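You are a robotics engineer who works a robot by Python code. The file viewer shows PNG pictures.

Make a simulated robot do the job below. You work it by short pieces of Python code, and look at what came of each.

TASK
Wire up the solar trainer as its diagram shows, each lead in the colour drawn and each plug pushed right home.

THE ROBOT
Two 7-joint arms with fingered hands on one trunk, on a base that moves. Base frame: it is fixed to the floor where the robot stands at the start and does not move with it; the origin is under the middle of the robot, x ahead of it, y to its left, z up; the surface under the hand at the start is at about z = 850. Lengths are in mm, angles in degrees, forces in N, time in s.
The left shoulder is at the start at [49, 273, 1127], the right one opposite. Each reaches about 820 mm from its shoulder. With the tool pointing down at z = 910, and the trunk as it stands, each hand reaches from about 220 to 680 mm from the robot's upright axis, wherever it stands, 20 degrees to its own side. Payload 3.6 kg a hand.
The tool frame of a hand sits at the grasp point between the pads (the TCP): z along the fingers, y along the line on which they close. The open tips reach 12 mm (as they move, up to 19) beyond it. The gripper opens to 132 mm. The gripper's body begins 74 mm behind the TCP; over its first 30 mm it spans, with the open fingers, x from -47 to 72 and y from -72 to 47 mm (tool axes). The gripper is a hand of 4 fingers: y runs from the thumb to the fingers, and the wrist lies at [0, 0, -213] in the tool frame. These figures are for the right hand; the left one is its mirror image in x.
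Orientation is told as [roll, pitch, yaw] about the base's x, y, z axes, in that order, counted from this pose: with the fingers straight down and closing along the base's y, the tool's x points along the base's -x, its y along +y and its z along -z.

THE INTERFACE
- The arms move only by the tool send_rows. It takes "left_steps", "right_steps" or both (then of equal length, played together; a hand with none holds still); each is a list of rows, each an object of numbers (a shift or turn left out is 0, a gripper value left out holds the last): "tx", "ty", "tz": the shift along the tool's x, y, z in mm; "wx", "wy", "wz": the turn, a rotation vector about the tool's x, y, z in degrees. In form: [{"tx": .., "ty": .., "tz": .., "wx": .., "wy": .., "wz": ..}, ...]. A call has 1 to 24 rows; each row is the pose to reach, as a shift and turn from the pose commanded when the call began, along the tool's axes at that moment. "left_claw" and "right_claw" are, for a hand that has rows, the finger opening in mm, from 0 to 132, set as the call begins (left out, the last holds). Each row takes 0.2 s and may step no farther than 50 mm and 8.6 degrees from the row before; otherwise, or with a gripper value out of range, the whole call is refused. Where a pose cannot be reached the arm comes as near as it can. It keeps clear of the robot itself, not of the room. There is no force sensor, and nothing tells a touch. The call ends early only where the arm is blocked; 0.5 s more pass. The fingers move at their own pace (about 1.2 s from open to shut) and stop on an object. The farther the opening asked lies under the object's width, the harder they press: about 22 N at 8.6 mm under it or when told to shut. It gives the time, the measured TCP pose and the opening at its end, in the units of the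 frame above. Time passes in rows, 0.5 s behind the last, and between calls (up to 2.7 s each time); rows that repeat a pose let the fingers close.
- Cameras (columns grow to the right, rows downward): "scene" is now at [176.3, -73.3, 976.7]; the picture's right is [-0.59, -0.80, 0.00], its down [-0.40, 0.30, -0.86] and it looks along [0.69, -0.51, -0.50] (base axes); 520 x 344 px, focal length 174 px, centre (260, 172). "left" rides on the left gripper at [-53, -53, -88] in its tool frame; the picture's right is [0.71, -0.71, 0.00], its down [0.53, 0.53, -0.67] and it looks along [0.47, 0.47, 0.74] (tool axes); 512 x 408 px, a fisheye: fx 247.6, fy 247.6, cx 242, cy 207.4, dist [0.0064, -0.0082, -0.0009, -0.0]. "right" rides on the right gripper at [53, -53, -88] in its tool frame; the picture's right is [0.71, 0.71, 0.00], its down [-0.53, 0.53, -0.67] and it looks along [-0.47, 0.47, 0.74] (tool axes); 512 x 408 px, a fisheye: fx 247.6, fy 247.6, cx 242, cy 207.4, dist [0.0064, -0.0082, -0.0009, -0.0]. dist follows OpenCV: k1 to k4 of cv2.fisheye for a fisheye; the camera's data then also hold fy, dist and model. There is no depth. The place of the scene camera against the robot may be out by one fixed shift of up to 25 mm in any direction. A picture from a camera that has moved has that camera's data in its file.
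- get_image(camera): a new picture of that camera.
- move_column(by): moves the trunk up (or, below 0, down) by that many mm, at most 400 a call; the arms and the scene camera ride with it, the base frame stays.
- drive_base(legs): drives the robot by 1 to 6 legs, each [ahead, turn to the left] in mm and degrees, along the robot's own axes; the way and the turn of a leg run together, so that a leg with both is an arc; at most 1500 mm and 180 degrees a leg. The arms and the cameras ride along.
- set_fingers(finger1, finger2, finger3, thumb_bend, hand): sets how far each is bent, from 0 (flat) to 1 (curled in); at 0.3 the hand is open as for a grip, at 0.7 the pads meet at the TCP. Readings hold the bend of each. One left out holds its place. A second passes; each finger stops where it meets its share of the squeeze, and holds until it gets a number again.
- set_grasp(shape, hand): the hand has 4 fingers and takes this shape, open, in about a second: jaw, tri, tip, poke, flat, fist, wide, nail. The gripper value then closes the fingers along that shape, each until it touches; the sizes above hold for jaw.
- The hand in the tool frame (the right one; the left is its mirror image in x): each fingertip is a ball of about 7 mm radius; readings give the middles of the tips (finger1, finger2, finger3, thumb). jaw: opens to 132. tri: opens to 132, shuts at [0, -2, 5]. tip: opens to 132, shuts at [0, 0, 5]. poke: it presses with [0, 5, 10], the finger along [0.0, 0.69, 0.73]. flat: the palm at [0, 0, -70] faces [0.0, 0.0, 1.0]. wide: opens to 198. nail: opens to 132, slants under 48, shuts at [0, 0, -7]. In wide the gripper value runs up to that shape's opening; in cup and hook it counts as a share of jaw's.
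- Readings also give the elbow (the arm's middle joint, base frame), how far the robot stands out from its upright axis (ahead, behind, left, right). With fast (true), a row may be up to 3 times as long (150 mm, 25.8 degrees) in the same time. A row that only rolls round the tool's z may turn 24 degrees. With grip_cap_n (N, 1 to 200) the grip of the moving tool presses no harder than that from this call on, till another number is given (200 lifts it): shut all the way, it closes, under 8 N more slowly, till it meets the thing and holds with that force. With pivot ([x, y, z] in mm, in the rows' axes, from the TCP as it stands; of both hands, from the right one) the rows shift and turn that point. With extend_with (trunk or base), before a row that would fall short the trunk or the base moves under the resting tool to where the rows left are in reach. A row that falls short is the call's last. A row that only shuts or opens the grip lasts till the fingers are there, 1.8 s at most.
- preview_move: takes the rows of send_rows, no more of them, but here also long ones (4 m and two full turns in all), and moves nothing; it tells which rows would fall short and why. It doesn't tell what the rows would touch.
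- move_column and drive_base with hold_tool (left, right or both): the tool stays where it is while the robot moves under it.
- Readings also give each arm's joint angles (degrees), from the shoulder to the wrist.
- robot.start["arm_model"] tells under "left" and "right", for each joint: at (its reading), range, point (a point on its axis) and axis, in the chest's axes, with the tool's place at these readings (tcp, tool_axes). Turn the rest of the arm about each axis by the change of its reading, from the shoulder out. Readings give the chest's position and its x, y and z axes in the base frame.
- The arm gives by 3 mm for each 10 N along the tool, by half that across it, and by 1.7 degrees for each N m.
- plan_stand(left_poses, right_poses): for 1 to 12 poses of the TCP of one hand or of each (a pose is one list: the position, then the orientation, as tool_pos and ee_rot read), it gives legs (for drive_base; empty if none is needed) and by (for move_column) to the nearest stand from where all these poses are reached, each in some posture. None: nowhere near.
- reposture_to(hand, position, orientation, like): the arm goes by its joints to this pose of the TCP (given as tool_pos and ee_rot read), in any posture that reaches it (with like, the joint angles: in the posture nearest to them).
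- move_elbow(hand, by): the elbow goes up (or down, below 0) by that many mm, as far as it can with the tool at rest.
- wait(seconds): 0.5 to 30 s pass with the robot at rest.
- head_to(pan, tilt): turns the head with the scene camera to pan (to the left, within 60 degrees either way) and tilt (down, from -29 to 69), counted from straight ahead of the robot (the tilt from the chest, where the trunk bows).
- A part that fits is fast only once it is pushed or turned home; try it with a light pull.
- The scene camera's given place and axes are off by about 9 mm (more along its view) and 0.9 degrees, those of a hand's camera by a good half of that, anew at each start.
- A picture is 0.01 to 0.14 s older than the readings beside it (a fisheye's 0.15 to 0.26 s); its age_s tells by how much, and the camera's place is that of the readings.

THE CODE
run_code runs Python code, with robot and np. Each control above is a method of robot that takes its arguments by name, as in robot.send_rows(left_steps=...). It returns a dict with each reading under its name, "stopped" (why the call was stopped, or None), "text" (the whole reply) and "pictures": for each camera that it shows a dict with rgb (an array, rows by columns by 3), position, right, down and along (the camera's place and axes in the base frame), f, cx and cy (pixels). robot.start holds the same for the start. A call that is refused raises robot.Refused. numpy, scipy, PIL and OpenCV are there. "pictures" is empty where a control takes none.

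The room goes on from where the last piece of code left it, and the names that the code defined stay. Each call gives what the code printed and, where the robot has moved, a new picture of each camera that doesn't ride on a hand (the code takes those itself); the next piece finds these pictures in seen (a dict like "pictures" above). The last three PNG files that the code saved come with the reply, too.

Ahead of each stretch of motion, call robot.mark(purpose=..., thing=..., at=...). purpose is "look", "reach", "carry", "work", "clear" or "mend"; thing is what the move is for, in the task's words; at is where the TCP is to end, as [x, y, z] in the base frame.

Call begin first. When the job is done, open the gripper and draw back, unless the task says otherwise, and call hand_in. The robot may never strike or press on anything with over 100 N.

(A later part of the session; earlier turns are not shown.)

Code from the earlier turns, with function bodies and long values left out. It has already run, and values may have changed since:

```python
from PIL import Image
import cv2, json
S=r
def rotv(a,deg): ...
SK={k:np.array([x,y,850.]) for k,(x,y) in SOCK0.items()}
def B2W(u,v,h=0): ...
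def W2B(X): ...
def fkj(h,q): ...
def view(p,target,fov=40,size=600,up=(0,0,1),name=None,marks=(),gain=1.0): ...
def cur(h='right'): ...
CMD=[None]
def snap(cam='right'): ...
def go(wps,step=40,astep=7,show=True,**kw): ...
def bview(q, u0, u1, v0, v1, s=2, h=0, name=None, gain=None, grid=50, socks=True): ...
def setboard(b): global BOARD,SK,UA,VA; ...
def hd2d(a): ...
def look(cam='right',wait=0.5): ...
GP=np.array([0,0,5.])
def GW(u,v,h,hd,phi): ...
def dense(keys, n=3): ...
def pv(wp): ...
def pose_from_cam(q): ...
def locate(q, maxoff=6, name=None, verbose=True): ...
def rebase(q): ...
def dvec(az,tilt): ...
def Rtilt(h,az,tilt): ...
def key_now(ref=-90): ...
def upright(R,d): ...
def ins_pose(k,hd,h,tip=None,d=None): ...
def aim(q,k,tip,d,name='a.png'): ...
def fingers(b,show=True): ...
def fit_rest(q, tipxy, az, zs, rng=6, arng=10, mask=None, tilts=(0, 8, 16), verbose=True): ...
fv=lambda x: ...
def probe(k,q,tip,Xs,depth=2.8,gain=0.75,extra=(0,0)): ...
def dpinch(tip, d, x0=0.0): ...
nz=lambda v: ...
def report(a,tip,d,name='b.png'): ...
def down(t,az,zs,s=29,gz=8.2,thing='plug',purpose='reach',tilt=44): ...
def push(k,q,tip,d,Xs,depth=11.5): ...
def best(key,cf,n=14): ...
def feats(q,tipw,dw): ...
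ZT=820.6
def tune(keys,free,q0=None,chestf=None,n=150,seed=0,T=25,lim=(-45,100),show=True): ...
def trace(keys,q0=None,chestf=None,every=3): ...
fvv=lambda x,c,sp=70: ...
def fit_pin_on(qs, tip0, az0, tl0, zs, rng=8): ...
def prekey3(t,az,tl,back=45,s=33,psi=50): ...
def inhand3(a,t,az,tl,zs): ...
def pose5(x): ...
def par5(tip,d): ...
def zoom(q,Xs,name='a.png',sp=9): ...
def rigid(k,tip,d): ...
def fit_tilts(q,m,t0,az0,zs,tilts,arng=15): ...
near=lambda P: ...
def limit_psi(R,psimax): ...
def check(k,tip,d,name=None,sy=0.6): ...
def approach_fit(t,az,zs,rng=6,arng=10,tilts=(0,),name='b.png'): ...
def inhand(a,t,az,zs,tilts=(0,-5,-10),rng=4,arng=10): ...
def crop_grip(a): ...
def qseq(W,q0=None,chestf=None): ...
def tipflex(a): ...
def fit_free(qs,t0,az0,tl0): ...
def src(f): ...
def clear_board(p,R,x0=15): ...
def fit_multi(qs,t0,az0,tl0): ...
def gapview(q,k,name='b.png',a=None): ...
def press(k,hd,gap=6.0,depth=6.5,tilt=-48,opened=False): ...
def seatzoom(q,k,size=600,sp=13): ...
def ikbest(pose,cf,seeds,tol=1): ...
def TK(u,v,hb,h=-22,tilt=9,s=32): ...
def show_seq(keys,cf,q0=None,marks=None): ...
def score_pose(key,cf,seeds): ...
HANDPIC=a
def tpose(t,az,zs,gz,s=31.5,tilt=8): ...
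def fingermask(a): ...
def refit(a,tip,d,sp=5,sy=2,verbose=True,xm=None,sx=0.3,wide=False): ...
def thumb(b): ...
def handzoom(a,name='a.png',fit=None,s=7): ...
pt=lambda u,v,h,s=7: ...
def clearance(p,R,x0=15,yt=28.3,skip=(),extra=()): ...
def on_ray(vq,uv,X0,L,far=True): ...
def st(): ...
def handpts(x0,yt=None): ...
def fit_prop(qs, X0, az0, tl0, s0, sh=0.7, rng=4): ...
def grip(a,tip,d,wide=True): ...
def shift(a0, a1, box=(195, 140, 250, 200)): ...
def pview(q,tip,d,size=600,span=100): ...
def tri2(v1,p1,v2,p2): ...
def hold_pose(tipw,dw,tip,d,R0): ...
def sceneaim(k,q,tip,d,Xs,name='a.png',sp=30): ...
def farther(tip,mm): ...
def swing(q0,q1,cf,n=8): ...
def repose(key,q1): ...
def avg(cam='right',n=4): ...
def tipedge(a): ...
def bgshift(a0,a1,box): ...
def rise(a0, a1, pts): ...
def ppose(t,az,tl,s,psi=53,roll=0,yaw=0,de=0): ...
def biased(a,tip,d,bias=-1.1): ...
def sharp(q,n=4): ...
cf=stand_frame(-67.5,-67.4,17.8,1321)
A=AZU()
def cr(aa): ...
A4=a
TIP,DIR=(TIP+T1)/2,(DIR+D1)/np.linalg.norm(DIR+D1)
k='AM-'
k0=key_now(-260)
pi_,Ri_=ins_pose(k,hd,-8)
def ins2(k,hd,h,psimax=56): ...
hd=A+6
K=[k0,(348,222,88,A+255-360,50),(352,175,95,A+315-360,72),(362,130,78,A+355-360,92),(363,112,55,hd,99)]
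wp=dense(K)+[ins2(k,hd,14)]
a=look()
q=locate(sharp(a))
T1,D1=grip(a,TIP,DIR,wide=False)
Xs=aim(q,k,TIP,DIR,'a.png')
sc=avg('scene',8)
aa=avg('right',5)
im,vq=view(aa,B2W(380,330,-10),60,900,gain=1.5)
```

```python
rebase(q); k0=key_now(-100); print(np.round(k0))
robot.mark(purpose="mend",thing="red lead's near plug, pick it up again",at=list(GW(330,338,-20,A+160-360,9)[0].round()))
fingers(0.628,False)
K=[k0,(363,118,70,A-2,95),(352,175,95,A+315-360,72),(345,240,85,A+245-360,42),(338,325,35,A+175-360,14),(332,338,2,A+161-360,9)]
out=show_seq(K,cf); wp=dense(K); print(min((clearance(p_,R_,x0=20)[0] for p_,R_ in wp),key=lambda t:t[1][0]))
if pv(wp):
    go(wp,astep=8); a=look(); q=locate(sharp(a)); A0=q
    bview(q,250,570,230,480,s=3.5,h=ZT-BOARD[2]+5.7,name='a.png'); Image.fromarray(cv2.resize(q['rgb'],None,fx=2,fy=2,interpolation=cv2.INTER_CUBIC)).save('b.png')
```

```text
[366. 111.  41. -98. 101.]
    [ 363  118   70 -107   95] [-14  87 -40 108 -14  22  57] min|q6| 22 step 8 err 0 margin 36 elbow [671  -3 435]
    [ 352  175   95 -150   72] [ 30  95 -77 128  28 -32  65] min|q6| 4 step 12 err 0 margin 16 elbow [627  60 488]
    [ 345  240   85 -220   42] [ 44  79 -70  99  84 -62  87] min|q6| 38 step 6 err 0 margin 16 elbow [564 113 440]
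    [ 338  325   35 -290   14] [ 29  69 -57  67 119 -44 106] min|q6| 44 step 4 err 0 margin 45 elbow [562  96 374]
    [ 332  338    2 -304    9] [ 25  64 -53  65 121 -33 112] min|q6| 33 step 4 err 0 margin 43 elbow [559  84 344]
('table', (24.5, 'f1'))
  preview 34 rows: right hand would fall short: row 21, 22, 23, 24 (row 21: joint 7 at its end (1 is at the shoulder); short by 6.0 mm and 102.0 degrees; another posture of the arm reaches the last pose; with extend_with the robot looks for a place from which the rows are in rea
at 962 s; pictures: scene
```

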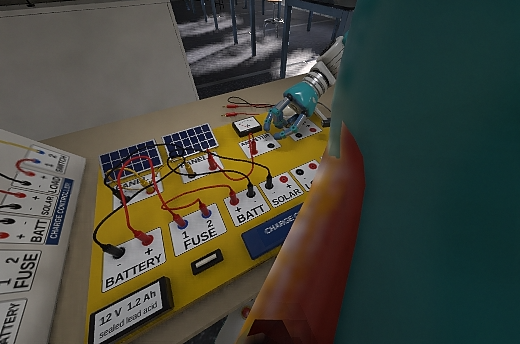

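```python
kk=(338,330,30,A+165-360,11); q1=ikbest(GW(*kk),cf,[out[-2]])[0]; print(q1); q0=S['right_joint angles']; print(q0)
swing(q0,q1[2],cf,n=12)
c_,C_=cf
for w in np.linspace(0,1,9):
    o=fkj('right',np.array(q0)*(1-w)+np.array(q1[2])*w); print(W2B(c_+C_@o[0]).round(),(C_@o[1])[:,2].round(2))
```

```text
(0, -44, [26, 70, -56, 71, 120, -35, 114], [572, 88, 371])
[-10.4, 79.0, -42.4, 95.5, -17.8, 38.3, 53.0]
[371. 109.  46.] ('board', (31.1, 'camera')) | [362. 165.  50.] ('lamp', (17.1, 'palm')) | [362. 216.  52.] ('lamp', (12.9, 'thumb')) | [369. 262.  51.] ('lamp', (13.7, 'palm')) | [381. 298.  46.] ('lamp', (17.0, 'palm')) | [393. 325.  39.] ('lamp', (24.6, 'palm')) | [402. 342.  30.] ('lamp', (33.5, 'palm')) | [406. 349.  21.] ('table', (26.8, 'f3')) | [402. 350.  15.] ('table', (21.5, 'f3')) | [389. 344.  13.] ('table', (22.3, 'f3')) | [369. 336.  18.] ('table', (31.2, 'f3')) | [341. 326.  32.] ('board', (49.3, 'f3')) | 
[371. 109.  46.] [ 0.11  0.82 -0.56]
[361. 185.  51.] [ 0.36  0.77 -0.53]
[367. 251.  51.] [ 0.55  0.64 -0.54]
[382. 302.  45.] [ 0.65  0.49 -0.58]
[398. 335.  35.] [ 0.67  0.35 -0.65]
[406. 349.  22.] [ 0.62  0.27 -0.74]
[400. 349.  14.] [ 0.52  0.27 -0.81]
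[377. 339.  15.] [ 0.39  0.34 -0.85]
[341. 326.  32.] [ 0.27  0.49 -0.83]
at 962 s; pictures: none, as the robot has not moved
```

```python
go(dense([k0,(362,122,100,A+2,97)]),show=False)
kk=(340,322,75,A+168-360,13); q1=ikbest(GW(*kk),cf,[out[-2]])[0]; q0=S['right_joint angles']; print(q0,q1); swing(q0,q1[2],cf,n=10)
repose(kk,q1[2])
a=snap('right'); q=locate(sharp(a)); A0=q
bview(q,250,570,230,480,s=3.5,h=ZT-BOARD[2]+5.7,name='a.png'); Image.fromarray(cv2.resize(q['rgb'],None,fx=2,fy=2,interpolation=cv2.INTER_CUBIC)).save('b.png')
```

```text
[-15.4, 91.3, -36.7, 109.6, -11.8, 27.7, 56.5] (0, -46, [29, 77, -57, 79, 118, -38, 119], [587, 89, 409])
[366. 120. 106.] ('AM+', (66.3, 'f1')) | [362. 183. 107.] ('lamp', (70.9, 'thumb')) | [369. 238. 105.] ('lamp', (66.6, 'thumb')) | [382. 283. 100.] ('lamp', (69.4, 'thumb')) | [396. 315.  90.] ('lamp', (70.7, 'palm')) | [405. 334.  79.] ('lamp', (73.4, 'f3')) | [405. 341.  69.] ('lamp', (71.0, 'f3')) | [395. 340.  64.] ('board', (70.6, 'f3')) | [372. 333.  67.] ('ammeter', (70.8, 'f3')) | [340. 323.  81.] ('ammeter', (81.7, 'f3')) | 
t 966.9 stop None pos [518.2, -393.0, 928.7] [-32.0, -0.3, 153.1] q [26.7, 77.1, -54.1, 80.1, 115.7, -38.8, 121.0] elb [229.1, -575.8, 1255.3] chest [-61.3, -66.5, 1320.4] [-67.5, -67.4, 17.8]
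located by 1 sockets: shift [ 1.4 -2.8 -1.6] rot [ 0.03  0.17 -0.11] rms 0.08
at 967 s; pictures: scene, a.png, b.png
```

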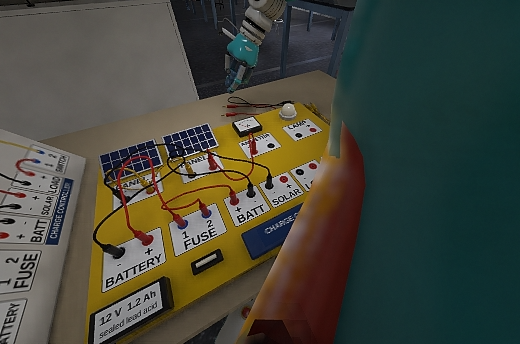

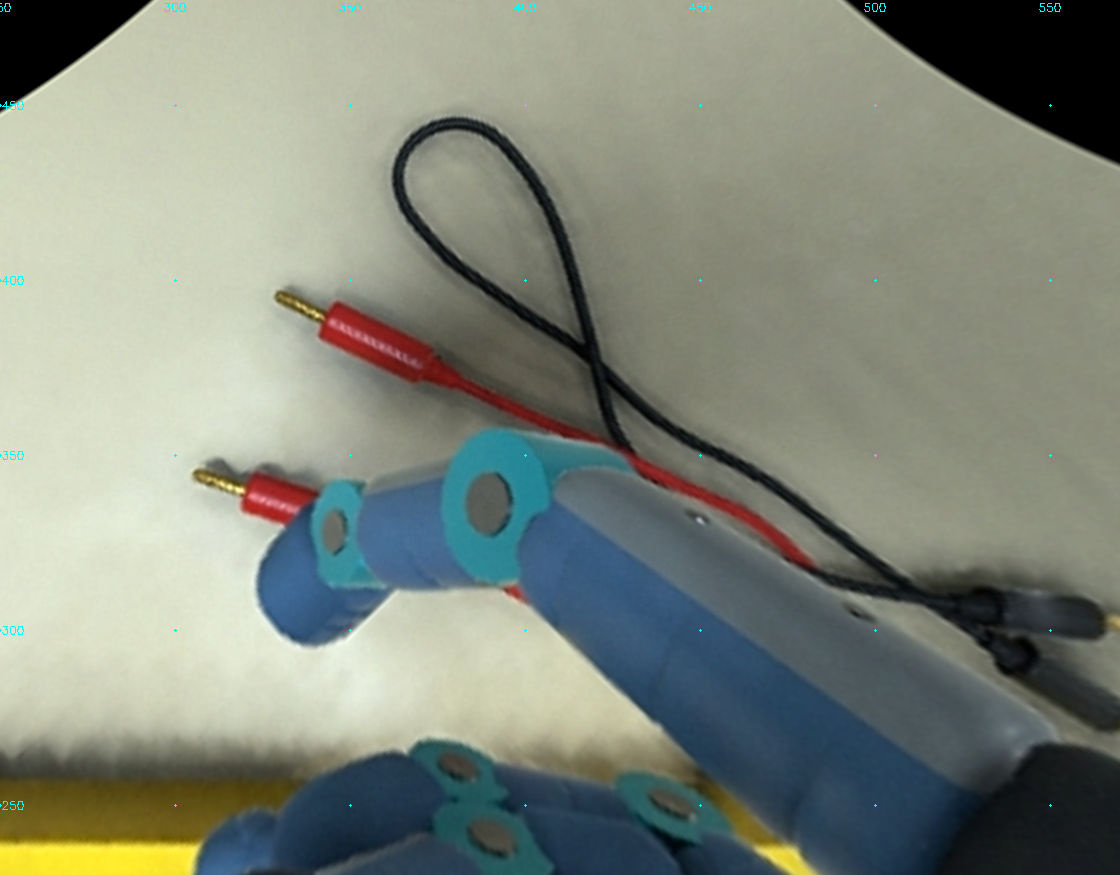

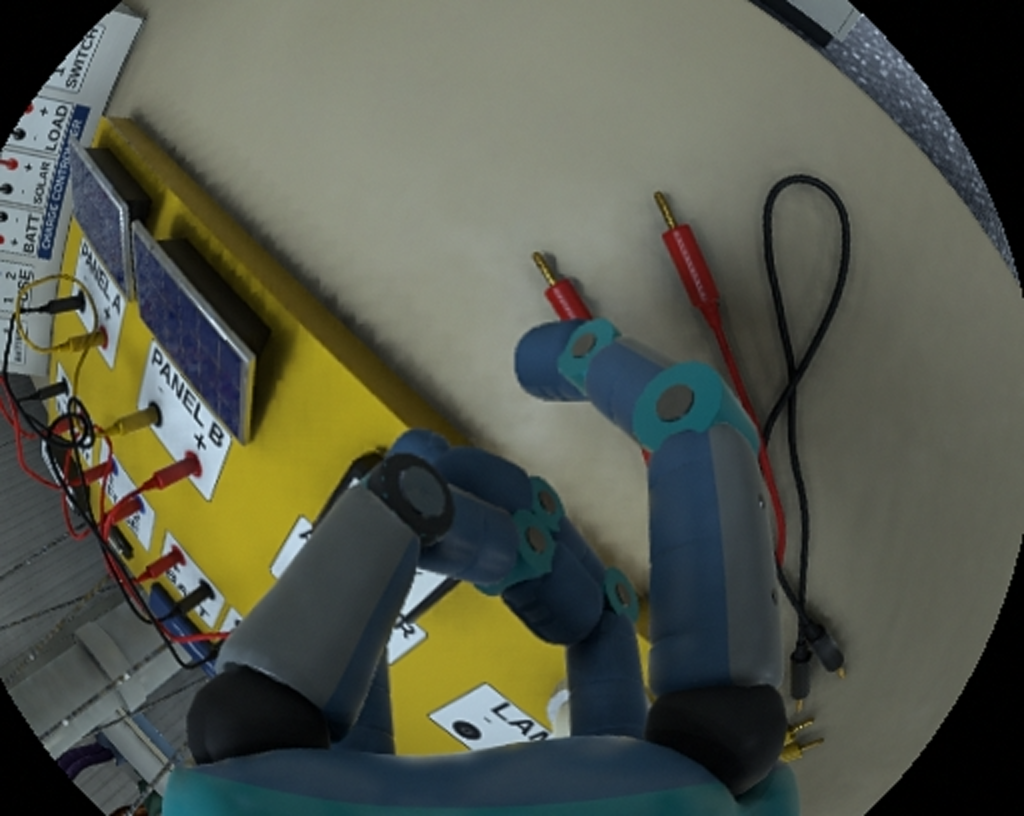

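```python
def flat_in(q,t,az,zs=ZT,gz=15,s=29,psi=54,step=30,rng=5):
    # come down astride a flat plug to gz over the surface and measure it again
    rebase(q); p_,R_=ppose(t,az,0,s,psi=psi,de=gz-(t[2]-zs)); print('  to',W2B(p_+R_@GP).round(1),clearance(p_,R_,x0=20))
    far=np.linalg.norm(p_-CMD[0][0])>35
    go(([(p_+[0,0,20],R_)] if far else [])+[(p_,R_)],step=step,show=False); a=look(); q=locate(sharp(a),verbose=False)
    f_,t,az,tl=fit_rest(q,t,az,zs,rng=rng,arng=5,mask=fingermask(a),tilts=(0,),verbose=False); pos,R=pose_from_cam(q)
    tip,d=R.T@(t-pos),R.T@dvec(az,0); print('  plug',W2B(t).round(1),round((az-A)%360,1),'score',round(f_),'G over surface',round((pos+R@GP)[2]-zs,1),'par',par5(tip,d).round(1),'meas-cmd',(cur()[0]-CMD[0][0]).round(1)); report(a,tip,d)
    return q,t,az,tip,d
f_,t,az,tl=fit_rest(q,B2W(305,344,-24),A+161,ZT,rng=4,arng=5,mask=fingermask(a),tilts=(0,)); print(W2B(t).round(1),az-A)
q,t,az,TIP,DIR=flat_in(q,t,az,gz=15)
```

```text
fit by tilt [(0, 55.5)]
[305.1 344.8 -24.2] 162.81544262374243
  to [332.8 336.2 -14.9] [('table', (7.6, 'f1')), ('board', (28.5, 'f3')), ('ammeter', (44.3, 'f3'))]
  plug [304.5 344.4 -24.2] 162.2 score 67 G over surface 15.7 par [28.3 10.   1.3 54.   0.9] meas-cmd [-1.6  0.2  1.4]
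  along 28.4 offset x 1.3 dpinch 12.8 psi 54.0 tips [20.4, -0.4, 5.1] [-19.5, 0.1, 4.3] half 19.95
at 969 s; pictures: scene, b.png
```

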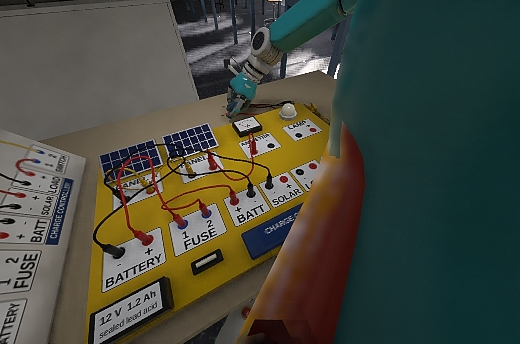

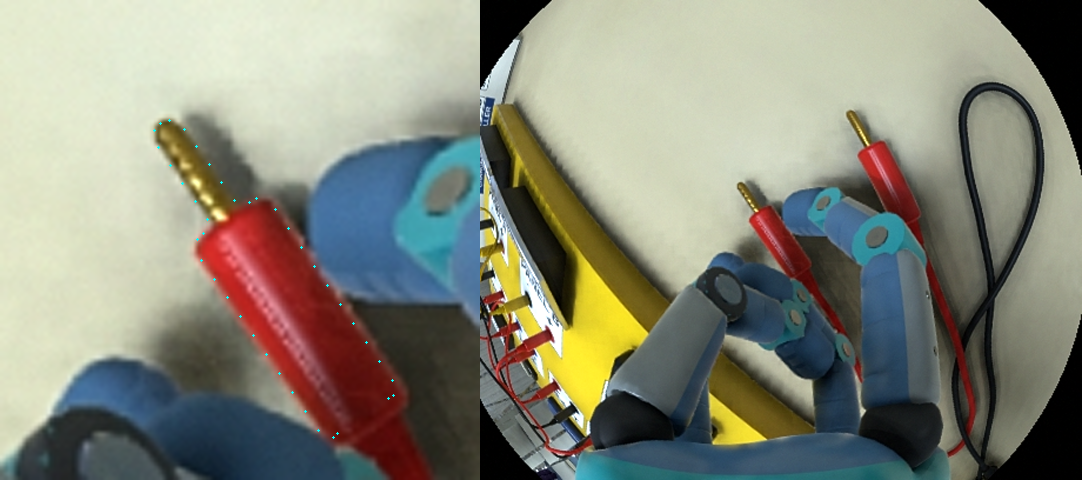

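```python
def flat_close(q,t,az,zs=ZT,gz=10.0,s=29,psi=54,b=0.698):
    rebase(q); p_,R_=ppose(t,az,0,s,psi=psi,de=gz-(t[2]-zs)); go([(p_,R_)],step=6,show=False)
    a=snap('right'); q=locate(a,verbose=False); pos,R=pose_from_cam(q); g0=(pos+R@GP)[2]-zs
    fingers(b); a0=avg('right',2); q=locate(snap('right'),verbose=False); pos,R=pose_from_cam(q); print('  G over surface',round(g0,1),'->',round((pos+R@GP)[2]-zs,1),tipedge(a0))
    tip,d=R.T@(t-pos),R.T@dvec(az,0); report(a0,tip,d); return a0,tip,d
a0,TIP,DIR=flat_close(q,t,az)
```

```text
tips [8.7, 0.3, 7.1] [-10.9, 0.7, 5.7]
  G over surface 12.6 -> 12.1 (248, 315)
  along 28.6 offset x -0.2 dpinch 6.1 psi 54.0 tips [8.7, 0.3, 7.1] [-10.9, 0.7, 5.7] half 9.8
at 971 s; pictures: scene, b.png
```

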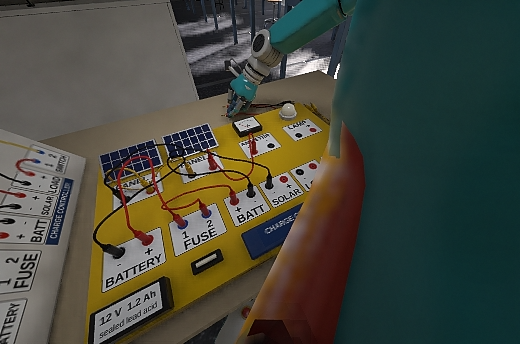

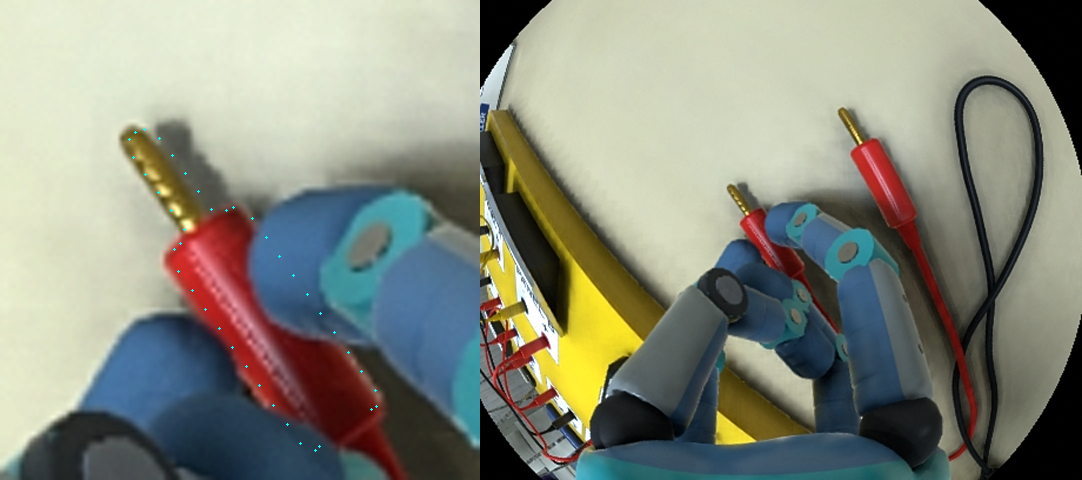

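```python
q4=locate(A4); im=bview(q4,285,395,160,250,s=8,h=18.3,grid=10,name='a.png'); im=bview(q4,240,395,160,250,s=6,h=0,grid=10,name='b.png')
```

```text
located by 7 sockets: shift [ 0.8  0.7 -0.5] rot [0.14 0.04 0.04] rms 0.05
at 971 s; pictures: a.png, b.png
```

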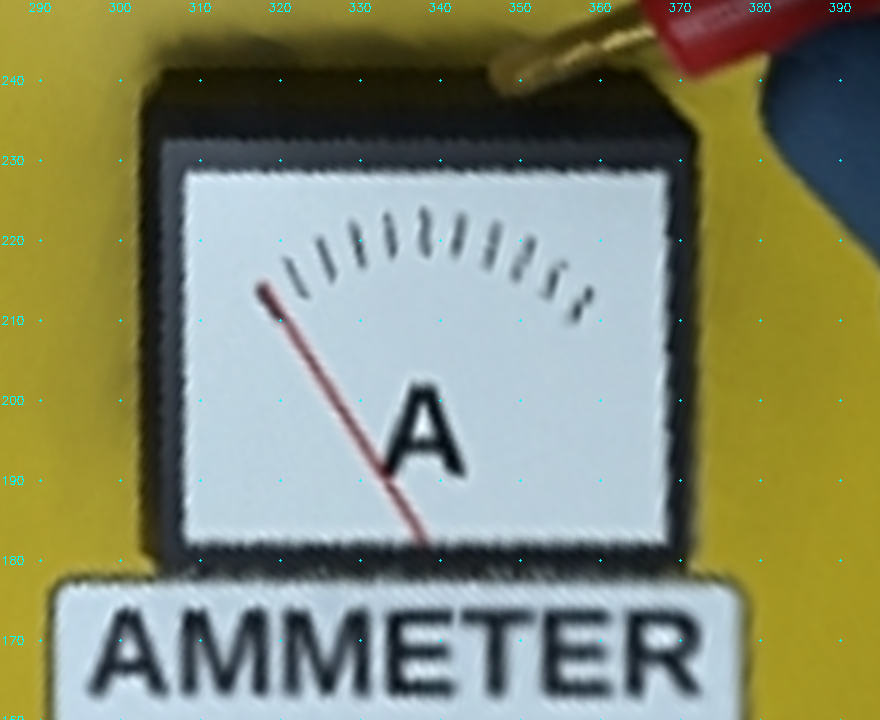

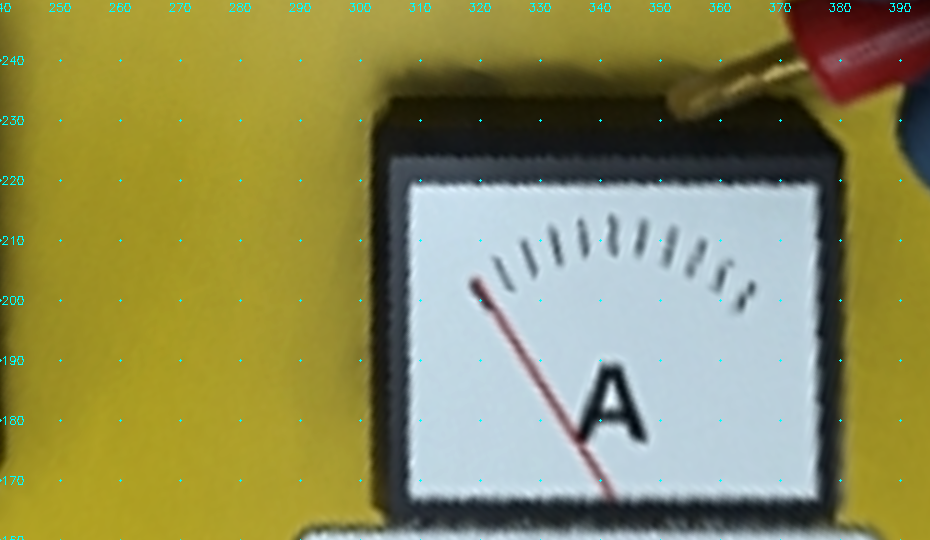

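```python
TIP,DIR=pose5([28.6,2.6,0,58,0])
azp=A+188-360; dwp=dvec(azp,31.3); tp=B2W(303,213,0)+38.8*hd2d(azp)+[0,0,1.0]
pP,RP=hold_pose(tp,dwp,TIP,DIR,Rtilt('right',azp,0)); print(clearance(pP,RP,x0=17), W2B(pP+RP@GP).round(1))
k0=key_now(-290); b_=W2B(pP+RP@GP)
K=[k0,(k0[0],k0[1],k0[2]+25,k0[3],10),(318,295,38,A+170-360,22),(296,240,50,A+183-360,38)]
wp=dense(K)+[(pP+[0,0,13],RP)]
print(min((clearance(p_,R_,x0=11)[0] for p_,R_ in wp[2:]),key=lambda t:t[1][0]))
robot.mark(purpose="carry",thing="red lead's near plug, to the ammeter's edge for a deeper pinch",at=list(pP.round()))
go(wp,step=20,astep=5,show=False); a=avg('right',3); st(); print(tipedge(a),shift(a0,a)); q=locate(a); TIP,DIR=grip(a,TIP,DIR); A3=a
sc=avg('scene',4); im,vq=view(sc,B2W(380,280,0),32,800,gain=1.5); Image.fromarray(im).save('a.png')
```

```text
[('ammeter', (7.7, 'f3')), ('board', (10.6, 'f1')), ('panel', (28.7, 'thumb'))] [287.4 210.8  18.1]
('ammeter', (12.2, 'f3'))
[[7.5, -0.1, 6.4], [0.3, -6.0, -22.4], [-8.2, 0.3, 5.5], [-0.1, 24.2, -38.6]] [0.69, 0.87, 0.69, 1.0]
(237, 309) [-4.26 -0.1 ]
located by 2 sockets: shift [0.8 0.2 0.6] rot [ 0.01 -0.06 -0.18] rms 0.16
  refit along,delta,x,psi,yaw [29.3  7.1 -0.2 61.6 -0.4] tip [ -0.4 -22.4  25.2] score 18.4
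  along 29.3 offset x -0.2 dpinch 6.7 psi 62.0 tips [7.5, -0.1, 6.4] [-8.2, 0.3, 5.5] half 7.85
at 974 s; pictures: scene, b.png, a.png
```

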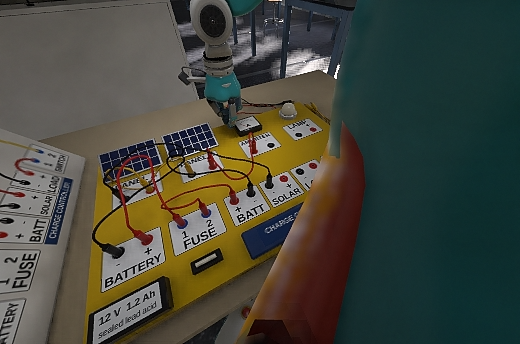

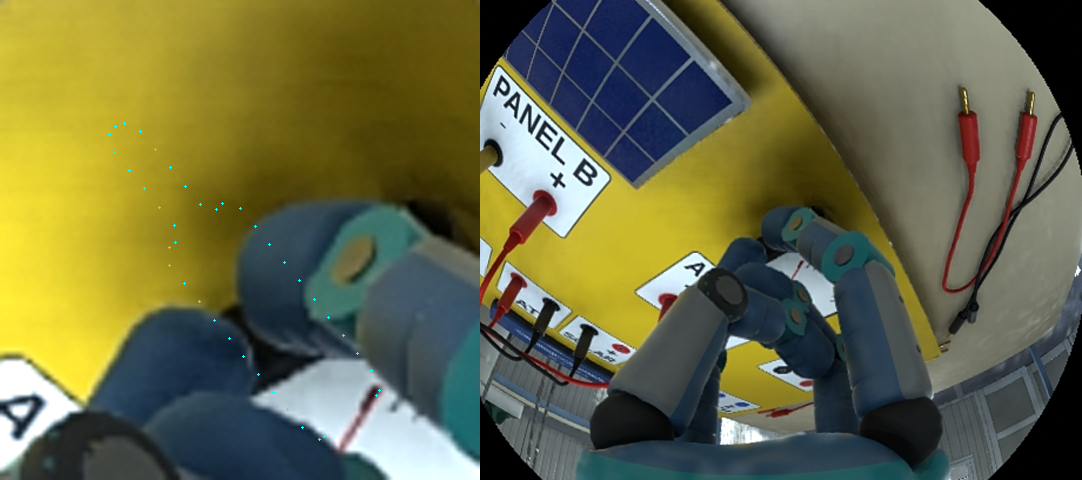

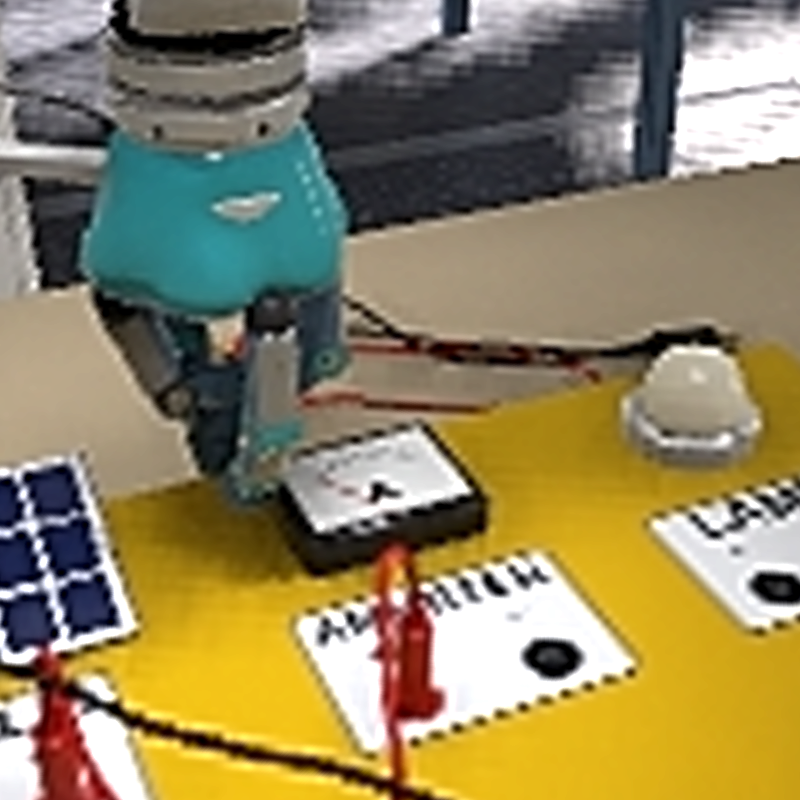

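```python
q=locate(avg('right',5)); bview(q,250,600,230,480,s=3.3,h=ZT-BOARD[2]+5.7,name='a.png')
def cr(aa): 
    im=aa['rgb'][140:250,185:295]; g=min(3.5,235/max(np.percentile(im.max(2),90),1)); return cv2.resize(np.clip(im*float(g),0,255).astype(np.uint8),None,fx=4.5,fy=4.5,interpolation=cv2.INTER_CUBIC)
Image.fromarray(np.hstack([cr(A4),cr(a0),cr(HANDPIC) if isinstance(HANDPIC,dict) and 'rgb' in HANDPIC else cr(a)])).save('b.png'); print(type(HANDPIC))
```

```text
located by 2 sockets: shift [0.8 0.2 0.6] rot [ 0.01 -0.06 -0.18] rms 0.16
<class 'dict'>
at 974 s; pictures: a.png, b.png
```

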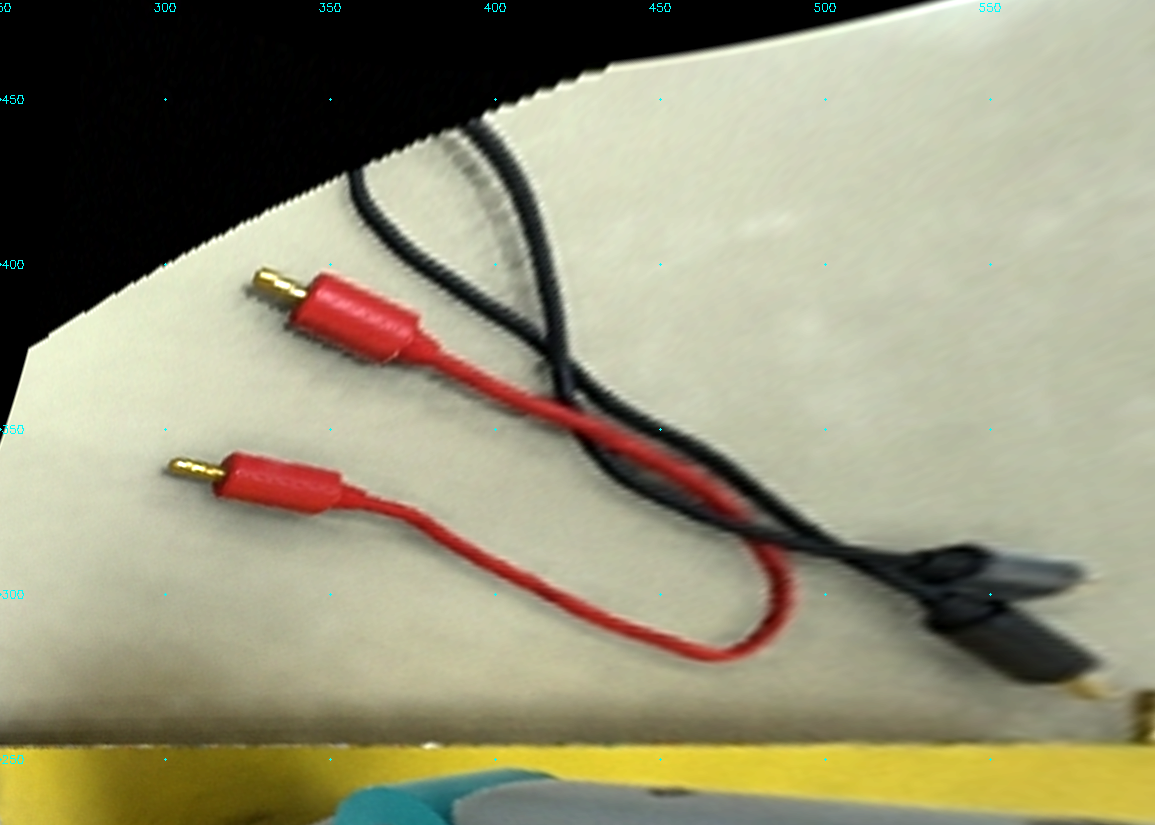

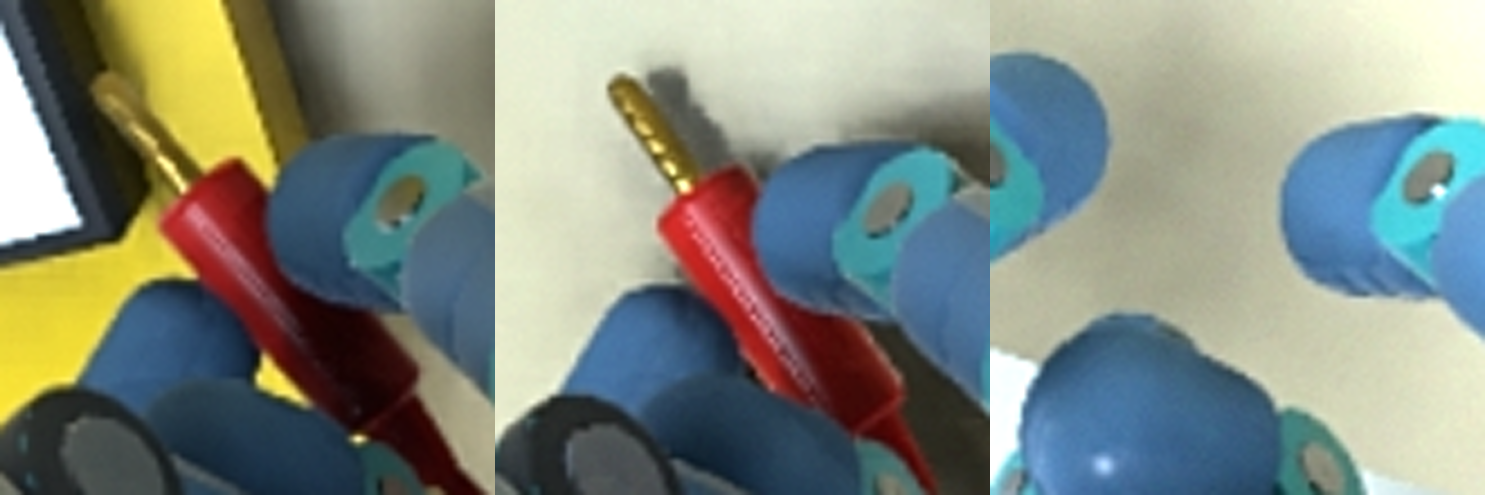

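```python
f_,t,az,tl=fit_rest(q,B2W(301,340,-24),A+170,ZT,rng=4,arng=5,tilts=(0,)); print(W2B(t).round(1),az-A)
rebase(q); k0=key_now(-280)
robot.mark(purpose="mend",thing="red lead's near plug, pick it up again",at=list(ppose(t,az,0,29,psi=54,de=3)[0].round()))
fingers(0.66)
p_,R_=ppose(t,az,0,29,psi=54,de=12); wp=dense([k0,(298,250,50,A+182-360,32),(322,315,25,A+173-360,14)])+[(p_+[0,0,12],R_),(p_,R_)]
print(min((clearance(pp,RR,x0=14)[0] for pp,RR in wp[1:-2]),key=lambda t:t[1][0]))
go(wp,step=30,show=False)
def flat_look(t,az,zs=ZT,rng=5):
    a=look(); q=locate(sharp(a),verbose=False)
    f_,t,az,tl=fit_rest(q,t,az,zs,rng=rng,arng=5,mask=fingermask(a),tilts=(0,),verbose=False); pos,R=pose_from_cam(q)
    tip,d=R.T@(t-pos),R.T@dvec(az,0); print('  plug',W2B(t).round(1),round((az-A)%360,1),'score',round(f_),'G over surface',round((pos+R@GP)[2]-zs,1),'cmd',round((CMD[0][0]+CMD[0][1]@GP)[2]-zs,1),'sockets',len(q.get('ob',[])),'par',par5(tip,d).round(1)); report(a,tip,d)
    return q,t,az,tip,d
q,t,az,TIP,DIR=flat_look(t,az); B1=q
```

```text
fit by tilt [(0, 68.8)]
[302.  339.7 -24.2] 168.6165079178133
  tips [12.8, -0.1, 6.3] [-12.8, -0.2, 5.4]
('ammeter', (23.3, 'f3'))
  plug [303.  338.8 -24.2] 167.8 score 55 G over surface 17.6 cmd 17.7 sockets 0 par [29.7 11.9  0.4 54.   0.7]
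  along 29.7 offset x 0.4 dpinch 12.9 psi 54.0 tips [12.8, -0.1, 6.3] [-12.8, -0.2, 5.4] half 12.8
at 977 s; pictures: scene, b.png
```

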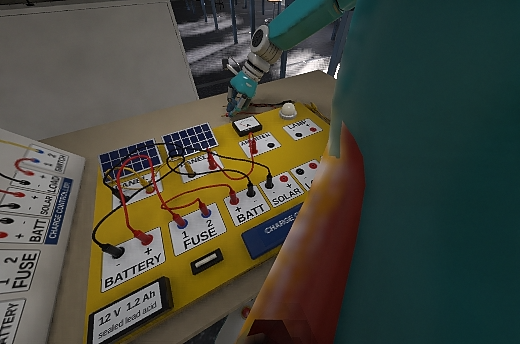

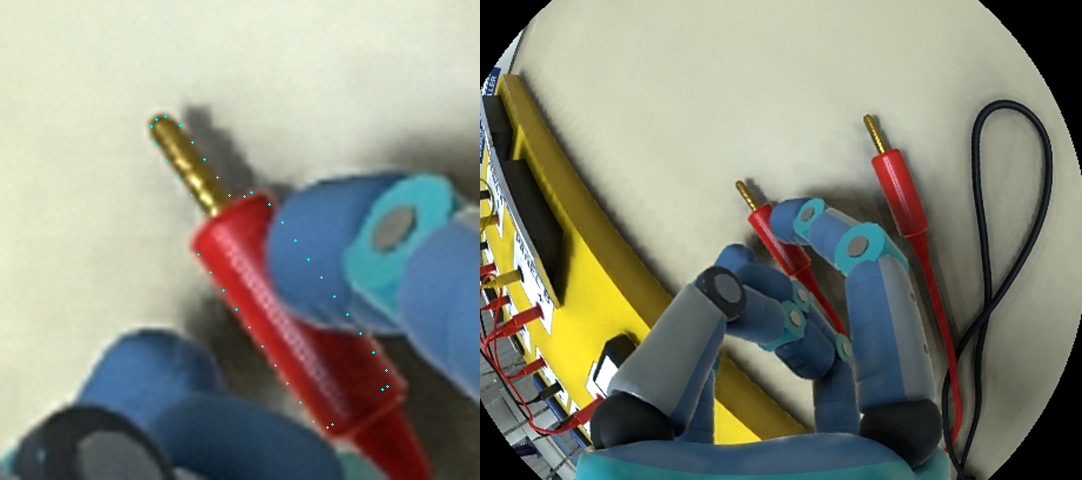

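```python
rebase(q); p_,R_=ppose(t,az,0,29,psi=54,de=8.6-5.69); go([(p_,R_)],step=5,show=False)
q,t,az,TIP,DIR=flat_look(t,az,rng=2); B2=q
print('rise',rise(B1,B2,[t-3*hd2d(az),B2W(330,396,-24),B2W(365,383,-24),B2W(365,430,-28)]))
fingers(0.698); a0=avg('right',3); print(tipedge(a0))
Image.fromarray(np.hstack([cr(A4),cr(B2),cr(a0)])).save('a.png')
print('rise on closing',rise(B2,dict(B2,rgb=a0['rgb']),[B2W(330,396,-24),B2W(365,383,-24),B2W(365,430,-28),B2W(250,255,0)]))
```

```text
plug [302.5 341.1 -24.2] 167.3 score 54 G over surface 8.8 cmd 8.6 sockets 0 par [29.8  3.1 -0.5 54.   0.5]
  along 29.8 offset x -0.5 dpinch 2.1 psi 54.0 tips [12.9, 0.0, 5.8] [-14.5, 0.4, 4.8] half 13.7
rise [ 0.6 -1.3 -8.9]
  tips [11.1, 0.0, 6.0] [-10.1, 0.5, 5.8]
(247, 311)
rise on closing [ 0.7  0.5 -0.2]
at 980 s; pictures: scene, b.png, a.png
```

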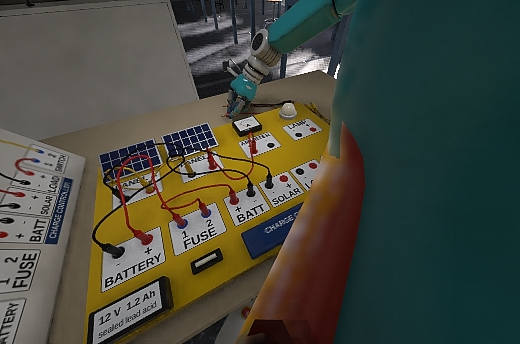

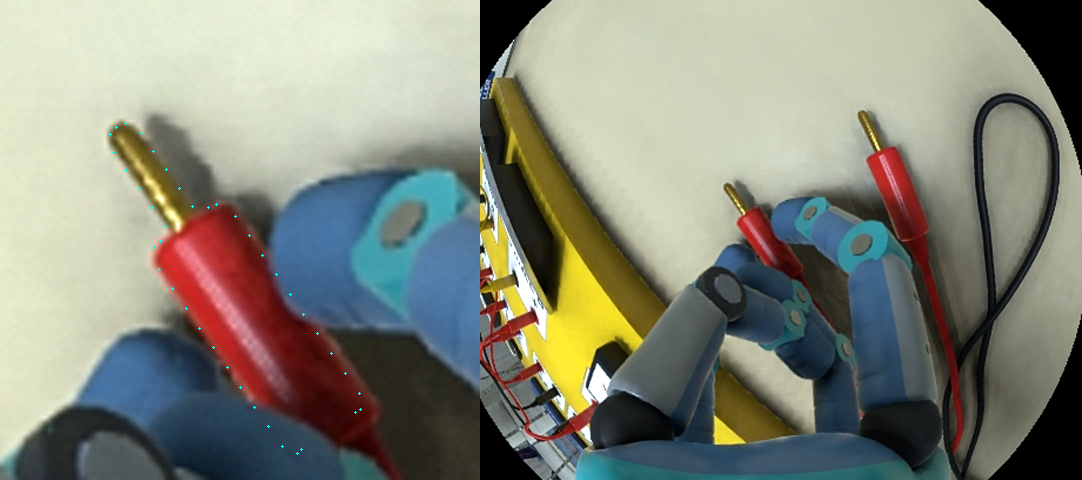

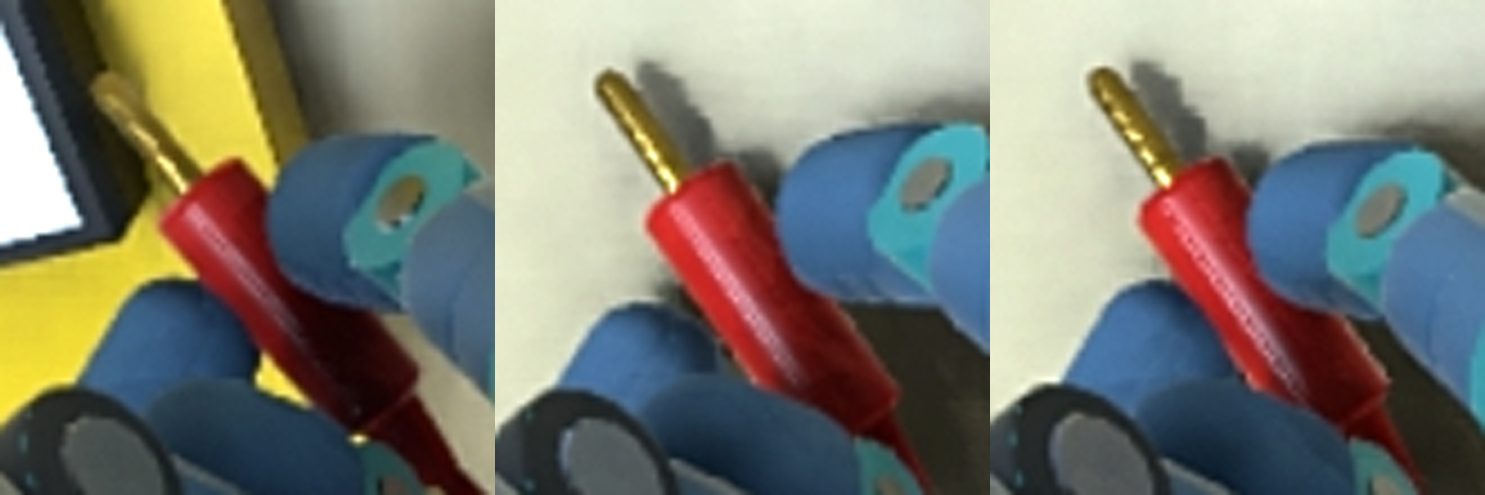

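```python
robot.mark(purpose="carry",thing="red lead's near plug, to the ammeter's edge for a deeper pinch",at=list(pP.round()))
p_,R_=CMD[0]; go([(p_+[0,0,22],R_)],step=7,show=False); a=avg('right',3); st()
print(tipedge(a),shift(a0,a)); TIP,DIR=grip(a,TIP,DIR); A3=a
Image.fromarray(np.hstack([cr(A4),cr(a0),cr(a)])).save('a.png')
```

```text
[[11.1, 0.0, 6.0], [0.6, -6.1, -23.0], [-10.1, 0.5, 5.8], [-0.2, 24.2, -38.3]] [0.67, 0.87, 0.67, 1.0]
(254, 315) [ 1.25 -0.06]
  refit along,delta,x,psi,yaw [29.9  3.1  0.6 54.5  0.5] tip [  0.8 -22.6  24.9] score 53.0
  along 29.9 offset x 0.6 dpinch 4.2 psi 55.0 tips [11.1, 0.0, 6.0] [-10.1, 0.5, 5.8] half 10.6
at 982 s; pictures: scene, b.png, a.png
```

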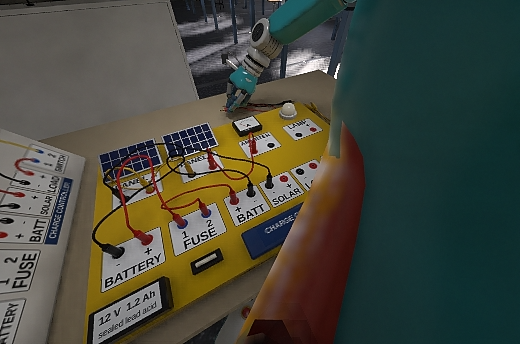

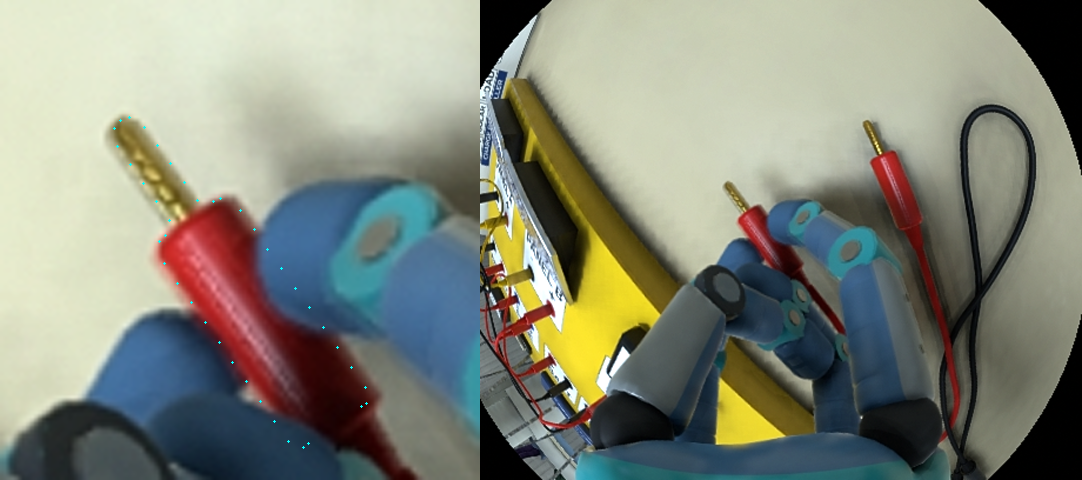

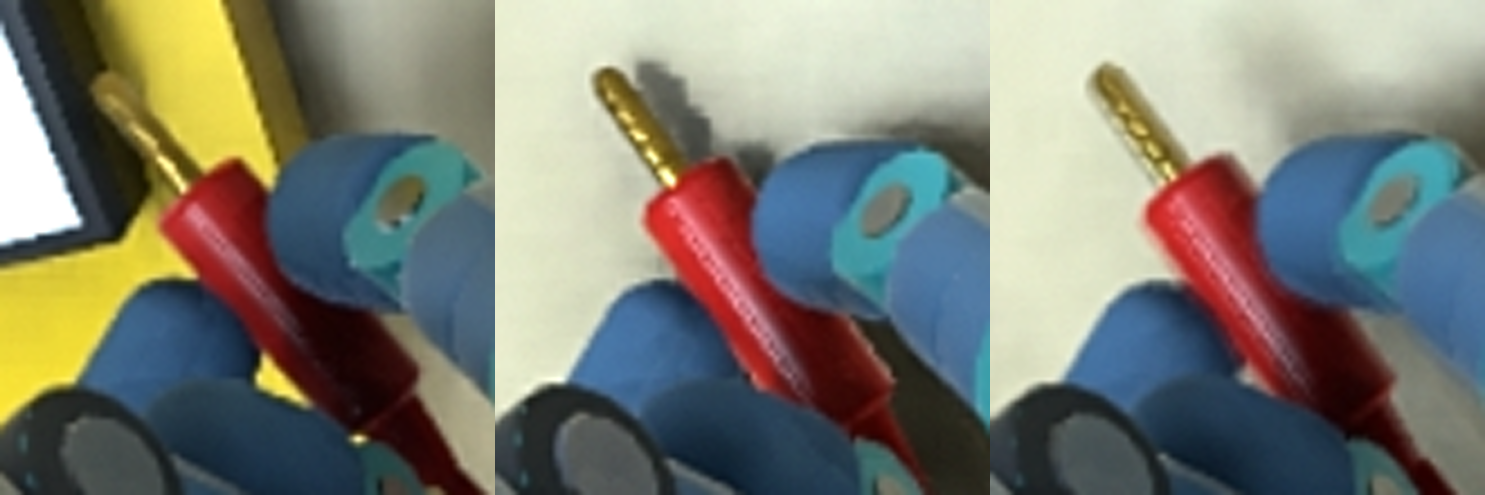

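```python
fr=[snap('right') for _ in range(6)]
print([shift(fr[0],x).tolist() for x in fr[1:]]); print([tipedge(x) for x in fr])
Image.fromarray(np.hstack([cr(x) for x in fr[:3]])).save('a.png')
```

```text
[[0.01, 0.02], [0.01, 0.02], [0.02, 0.02], [0.01, 0.02], [0.01, 0.01]]
[(257, 312), (257, 312), (257, 312), (257, 312), (257, 312), (257, 312)]
at 982 s; pictures: a.png
```

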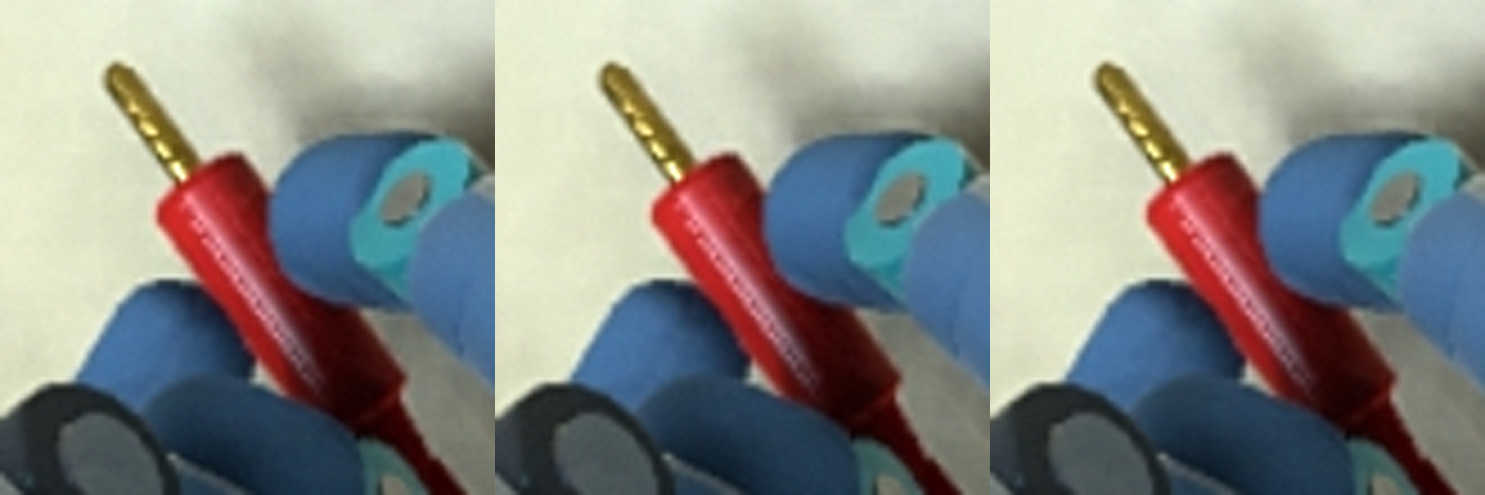

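```python
A3=fr[0]; TIP,DIR=pose5([29.9,2.6,1.3,57,0])
pP,RP=hold_pose(tp,dwp,TIP,DIR,Rtilt('right',azp,0))
k0=key_now(-290)
K=[k0,(326,318,26,A+169-360,14),(314,285,46,A+174-360,24),(296,238,50,A+183-360,38)]
wp=dense(K)+[(pP+[0,0,13],RP)]
print(min((clearance(p_,R_,x0=11)[0] for p_,R_ in wp[2:]),key=lambda t:t[1][0]))
go(wp,step=16,astep=4,show=False); a=avg('right',3); st(); print(tipedge(a),shift(A3,a)); q=locate(a); TIP,DIR=grip(a,TIP,DIR); A5=a
sc=avg('scene',4); im,vq=view(sc,B2W(380,280,0),32,800,gain=1.5); Image.fromarray(im).save('a.png')
```

```text
('ammeter', (11.6, 'f3'))
[[12.4, -0.4, 5.3], [0.3, -6.1, -21.5], [-6.2, -0.6, 6.3], [-0.2, 24.2, -38.3]] [0.66, 0.87, 0.69, 1.0]
(261, 308) [ 0.24 -0.28]
located by 2 sockets: shift [ 0.7  0.9 -1.2] rot [ 0.12 -0.04  0.  ] rms 0.04
  refit along,delta,x,psi,yaw [29.6  2.5  3.1 64.2 -1.9] tip [  2.1 -25.6  20.1] score 47.0
  along 29.5 offset x 3.0 dpinch 8.6 psi 64.0 tips [12.4, -0.4, 5.3] [-6.2, -0.6, 6.3] half 9.3
at 986 s; pictures: scene, b.png, a.png
```

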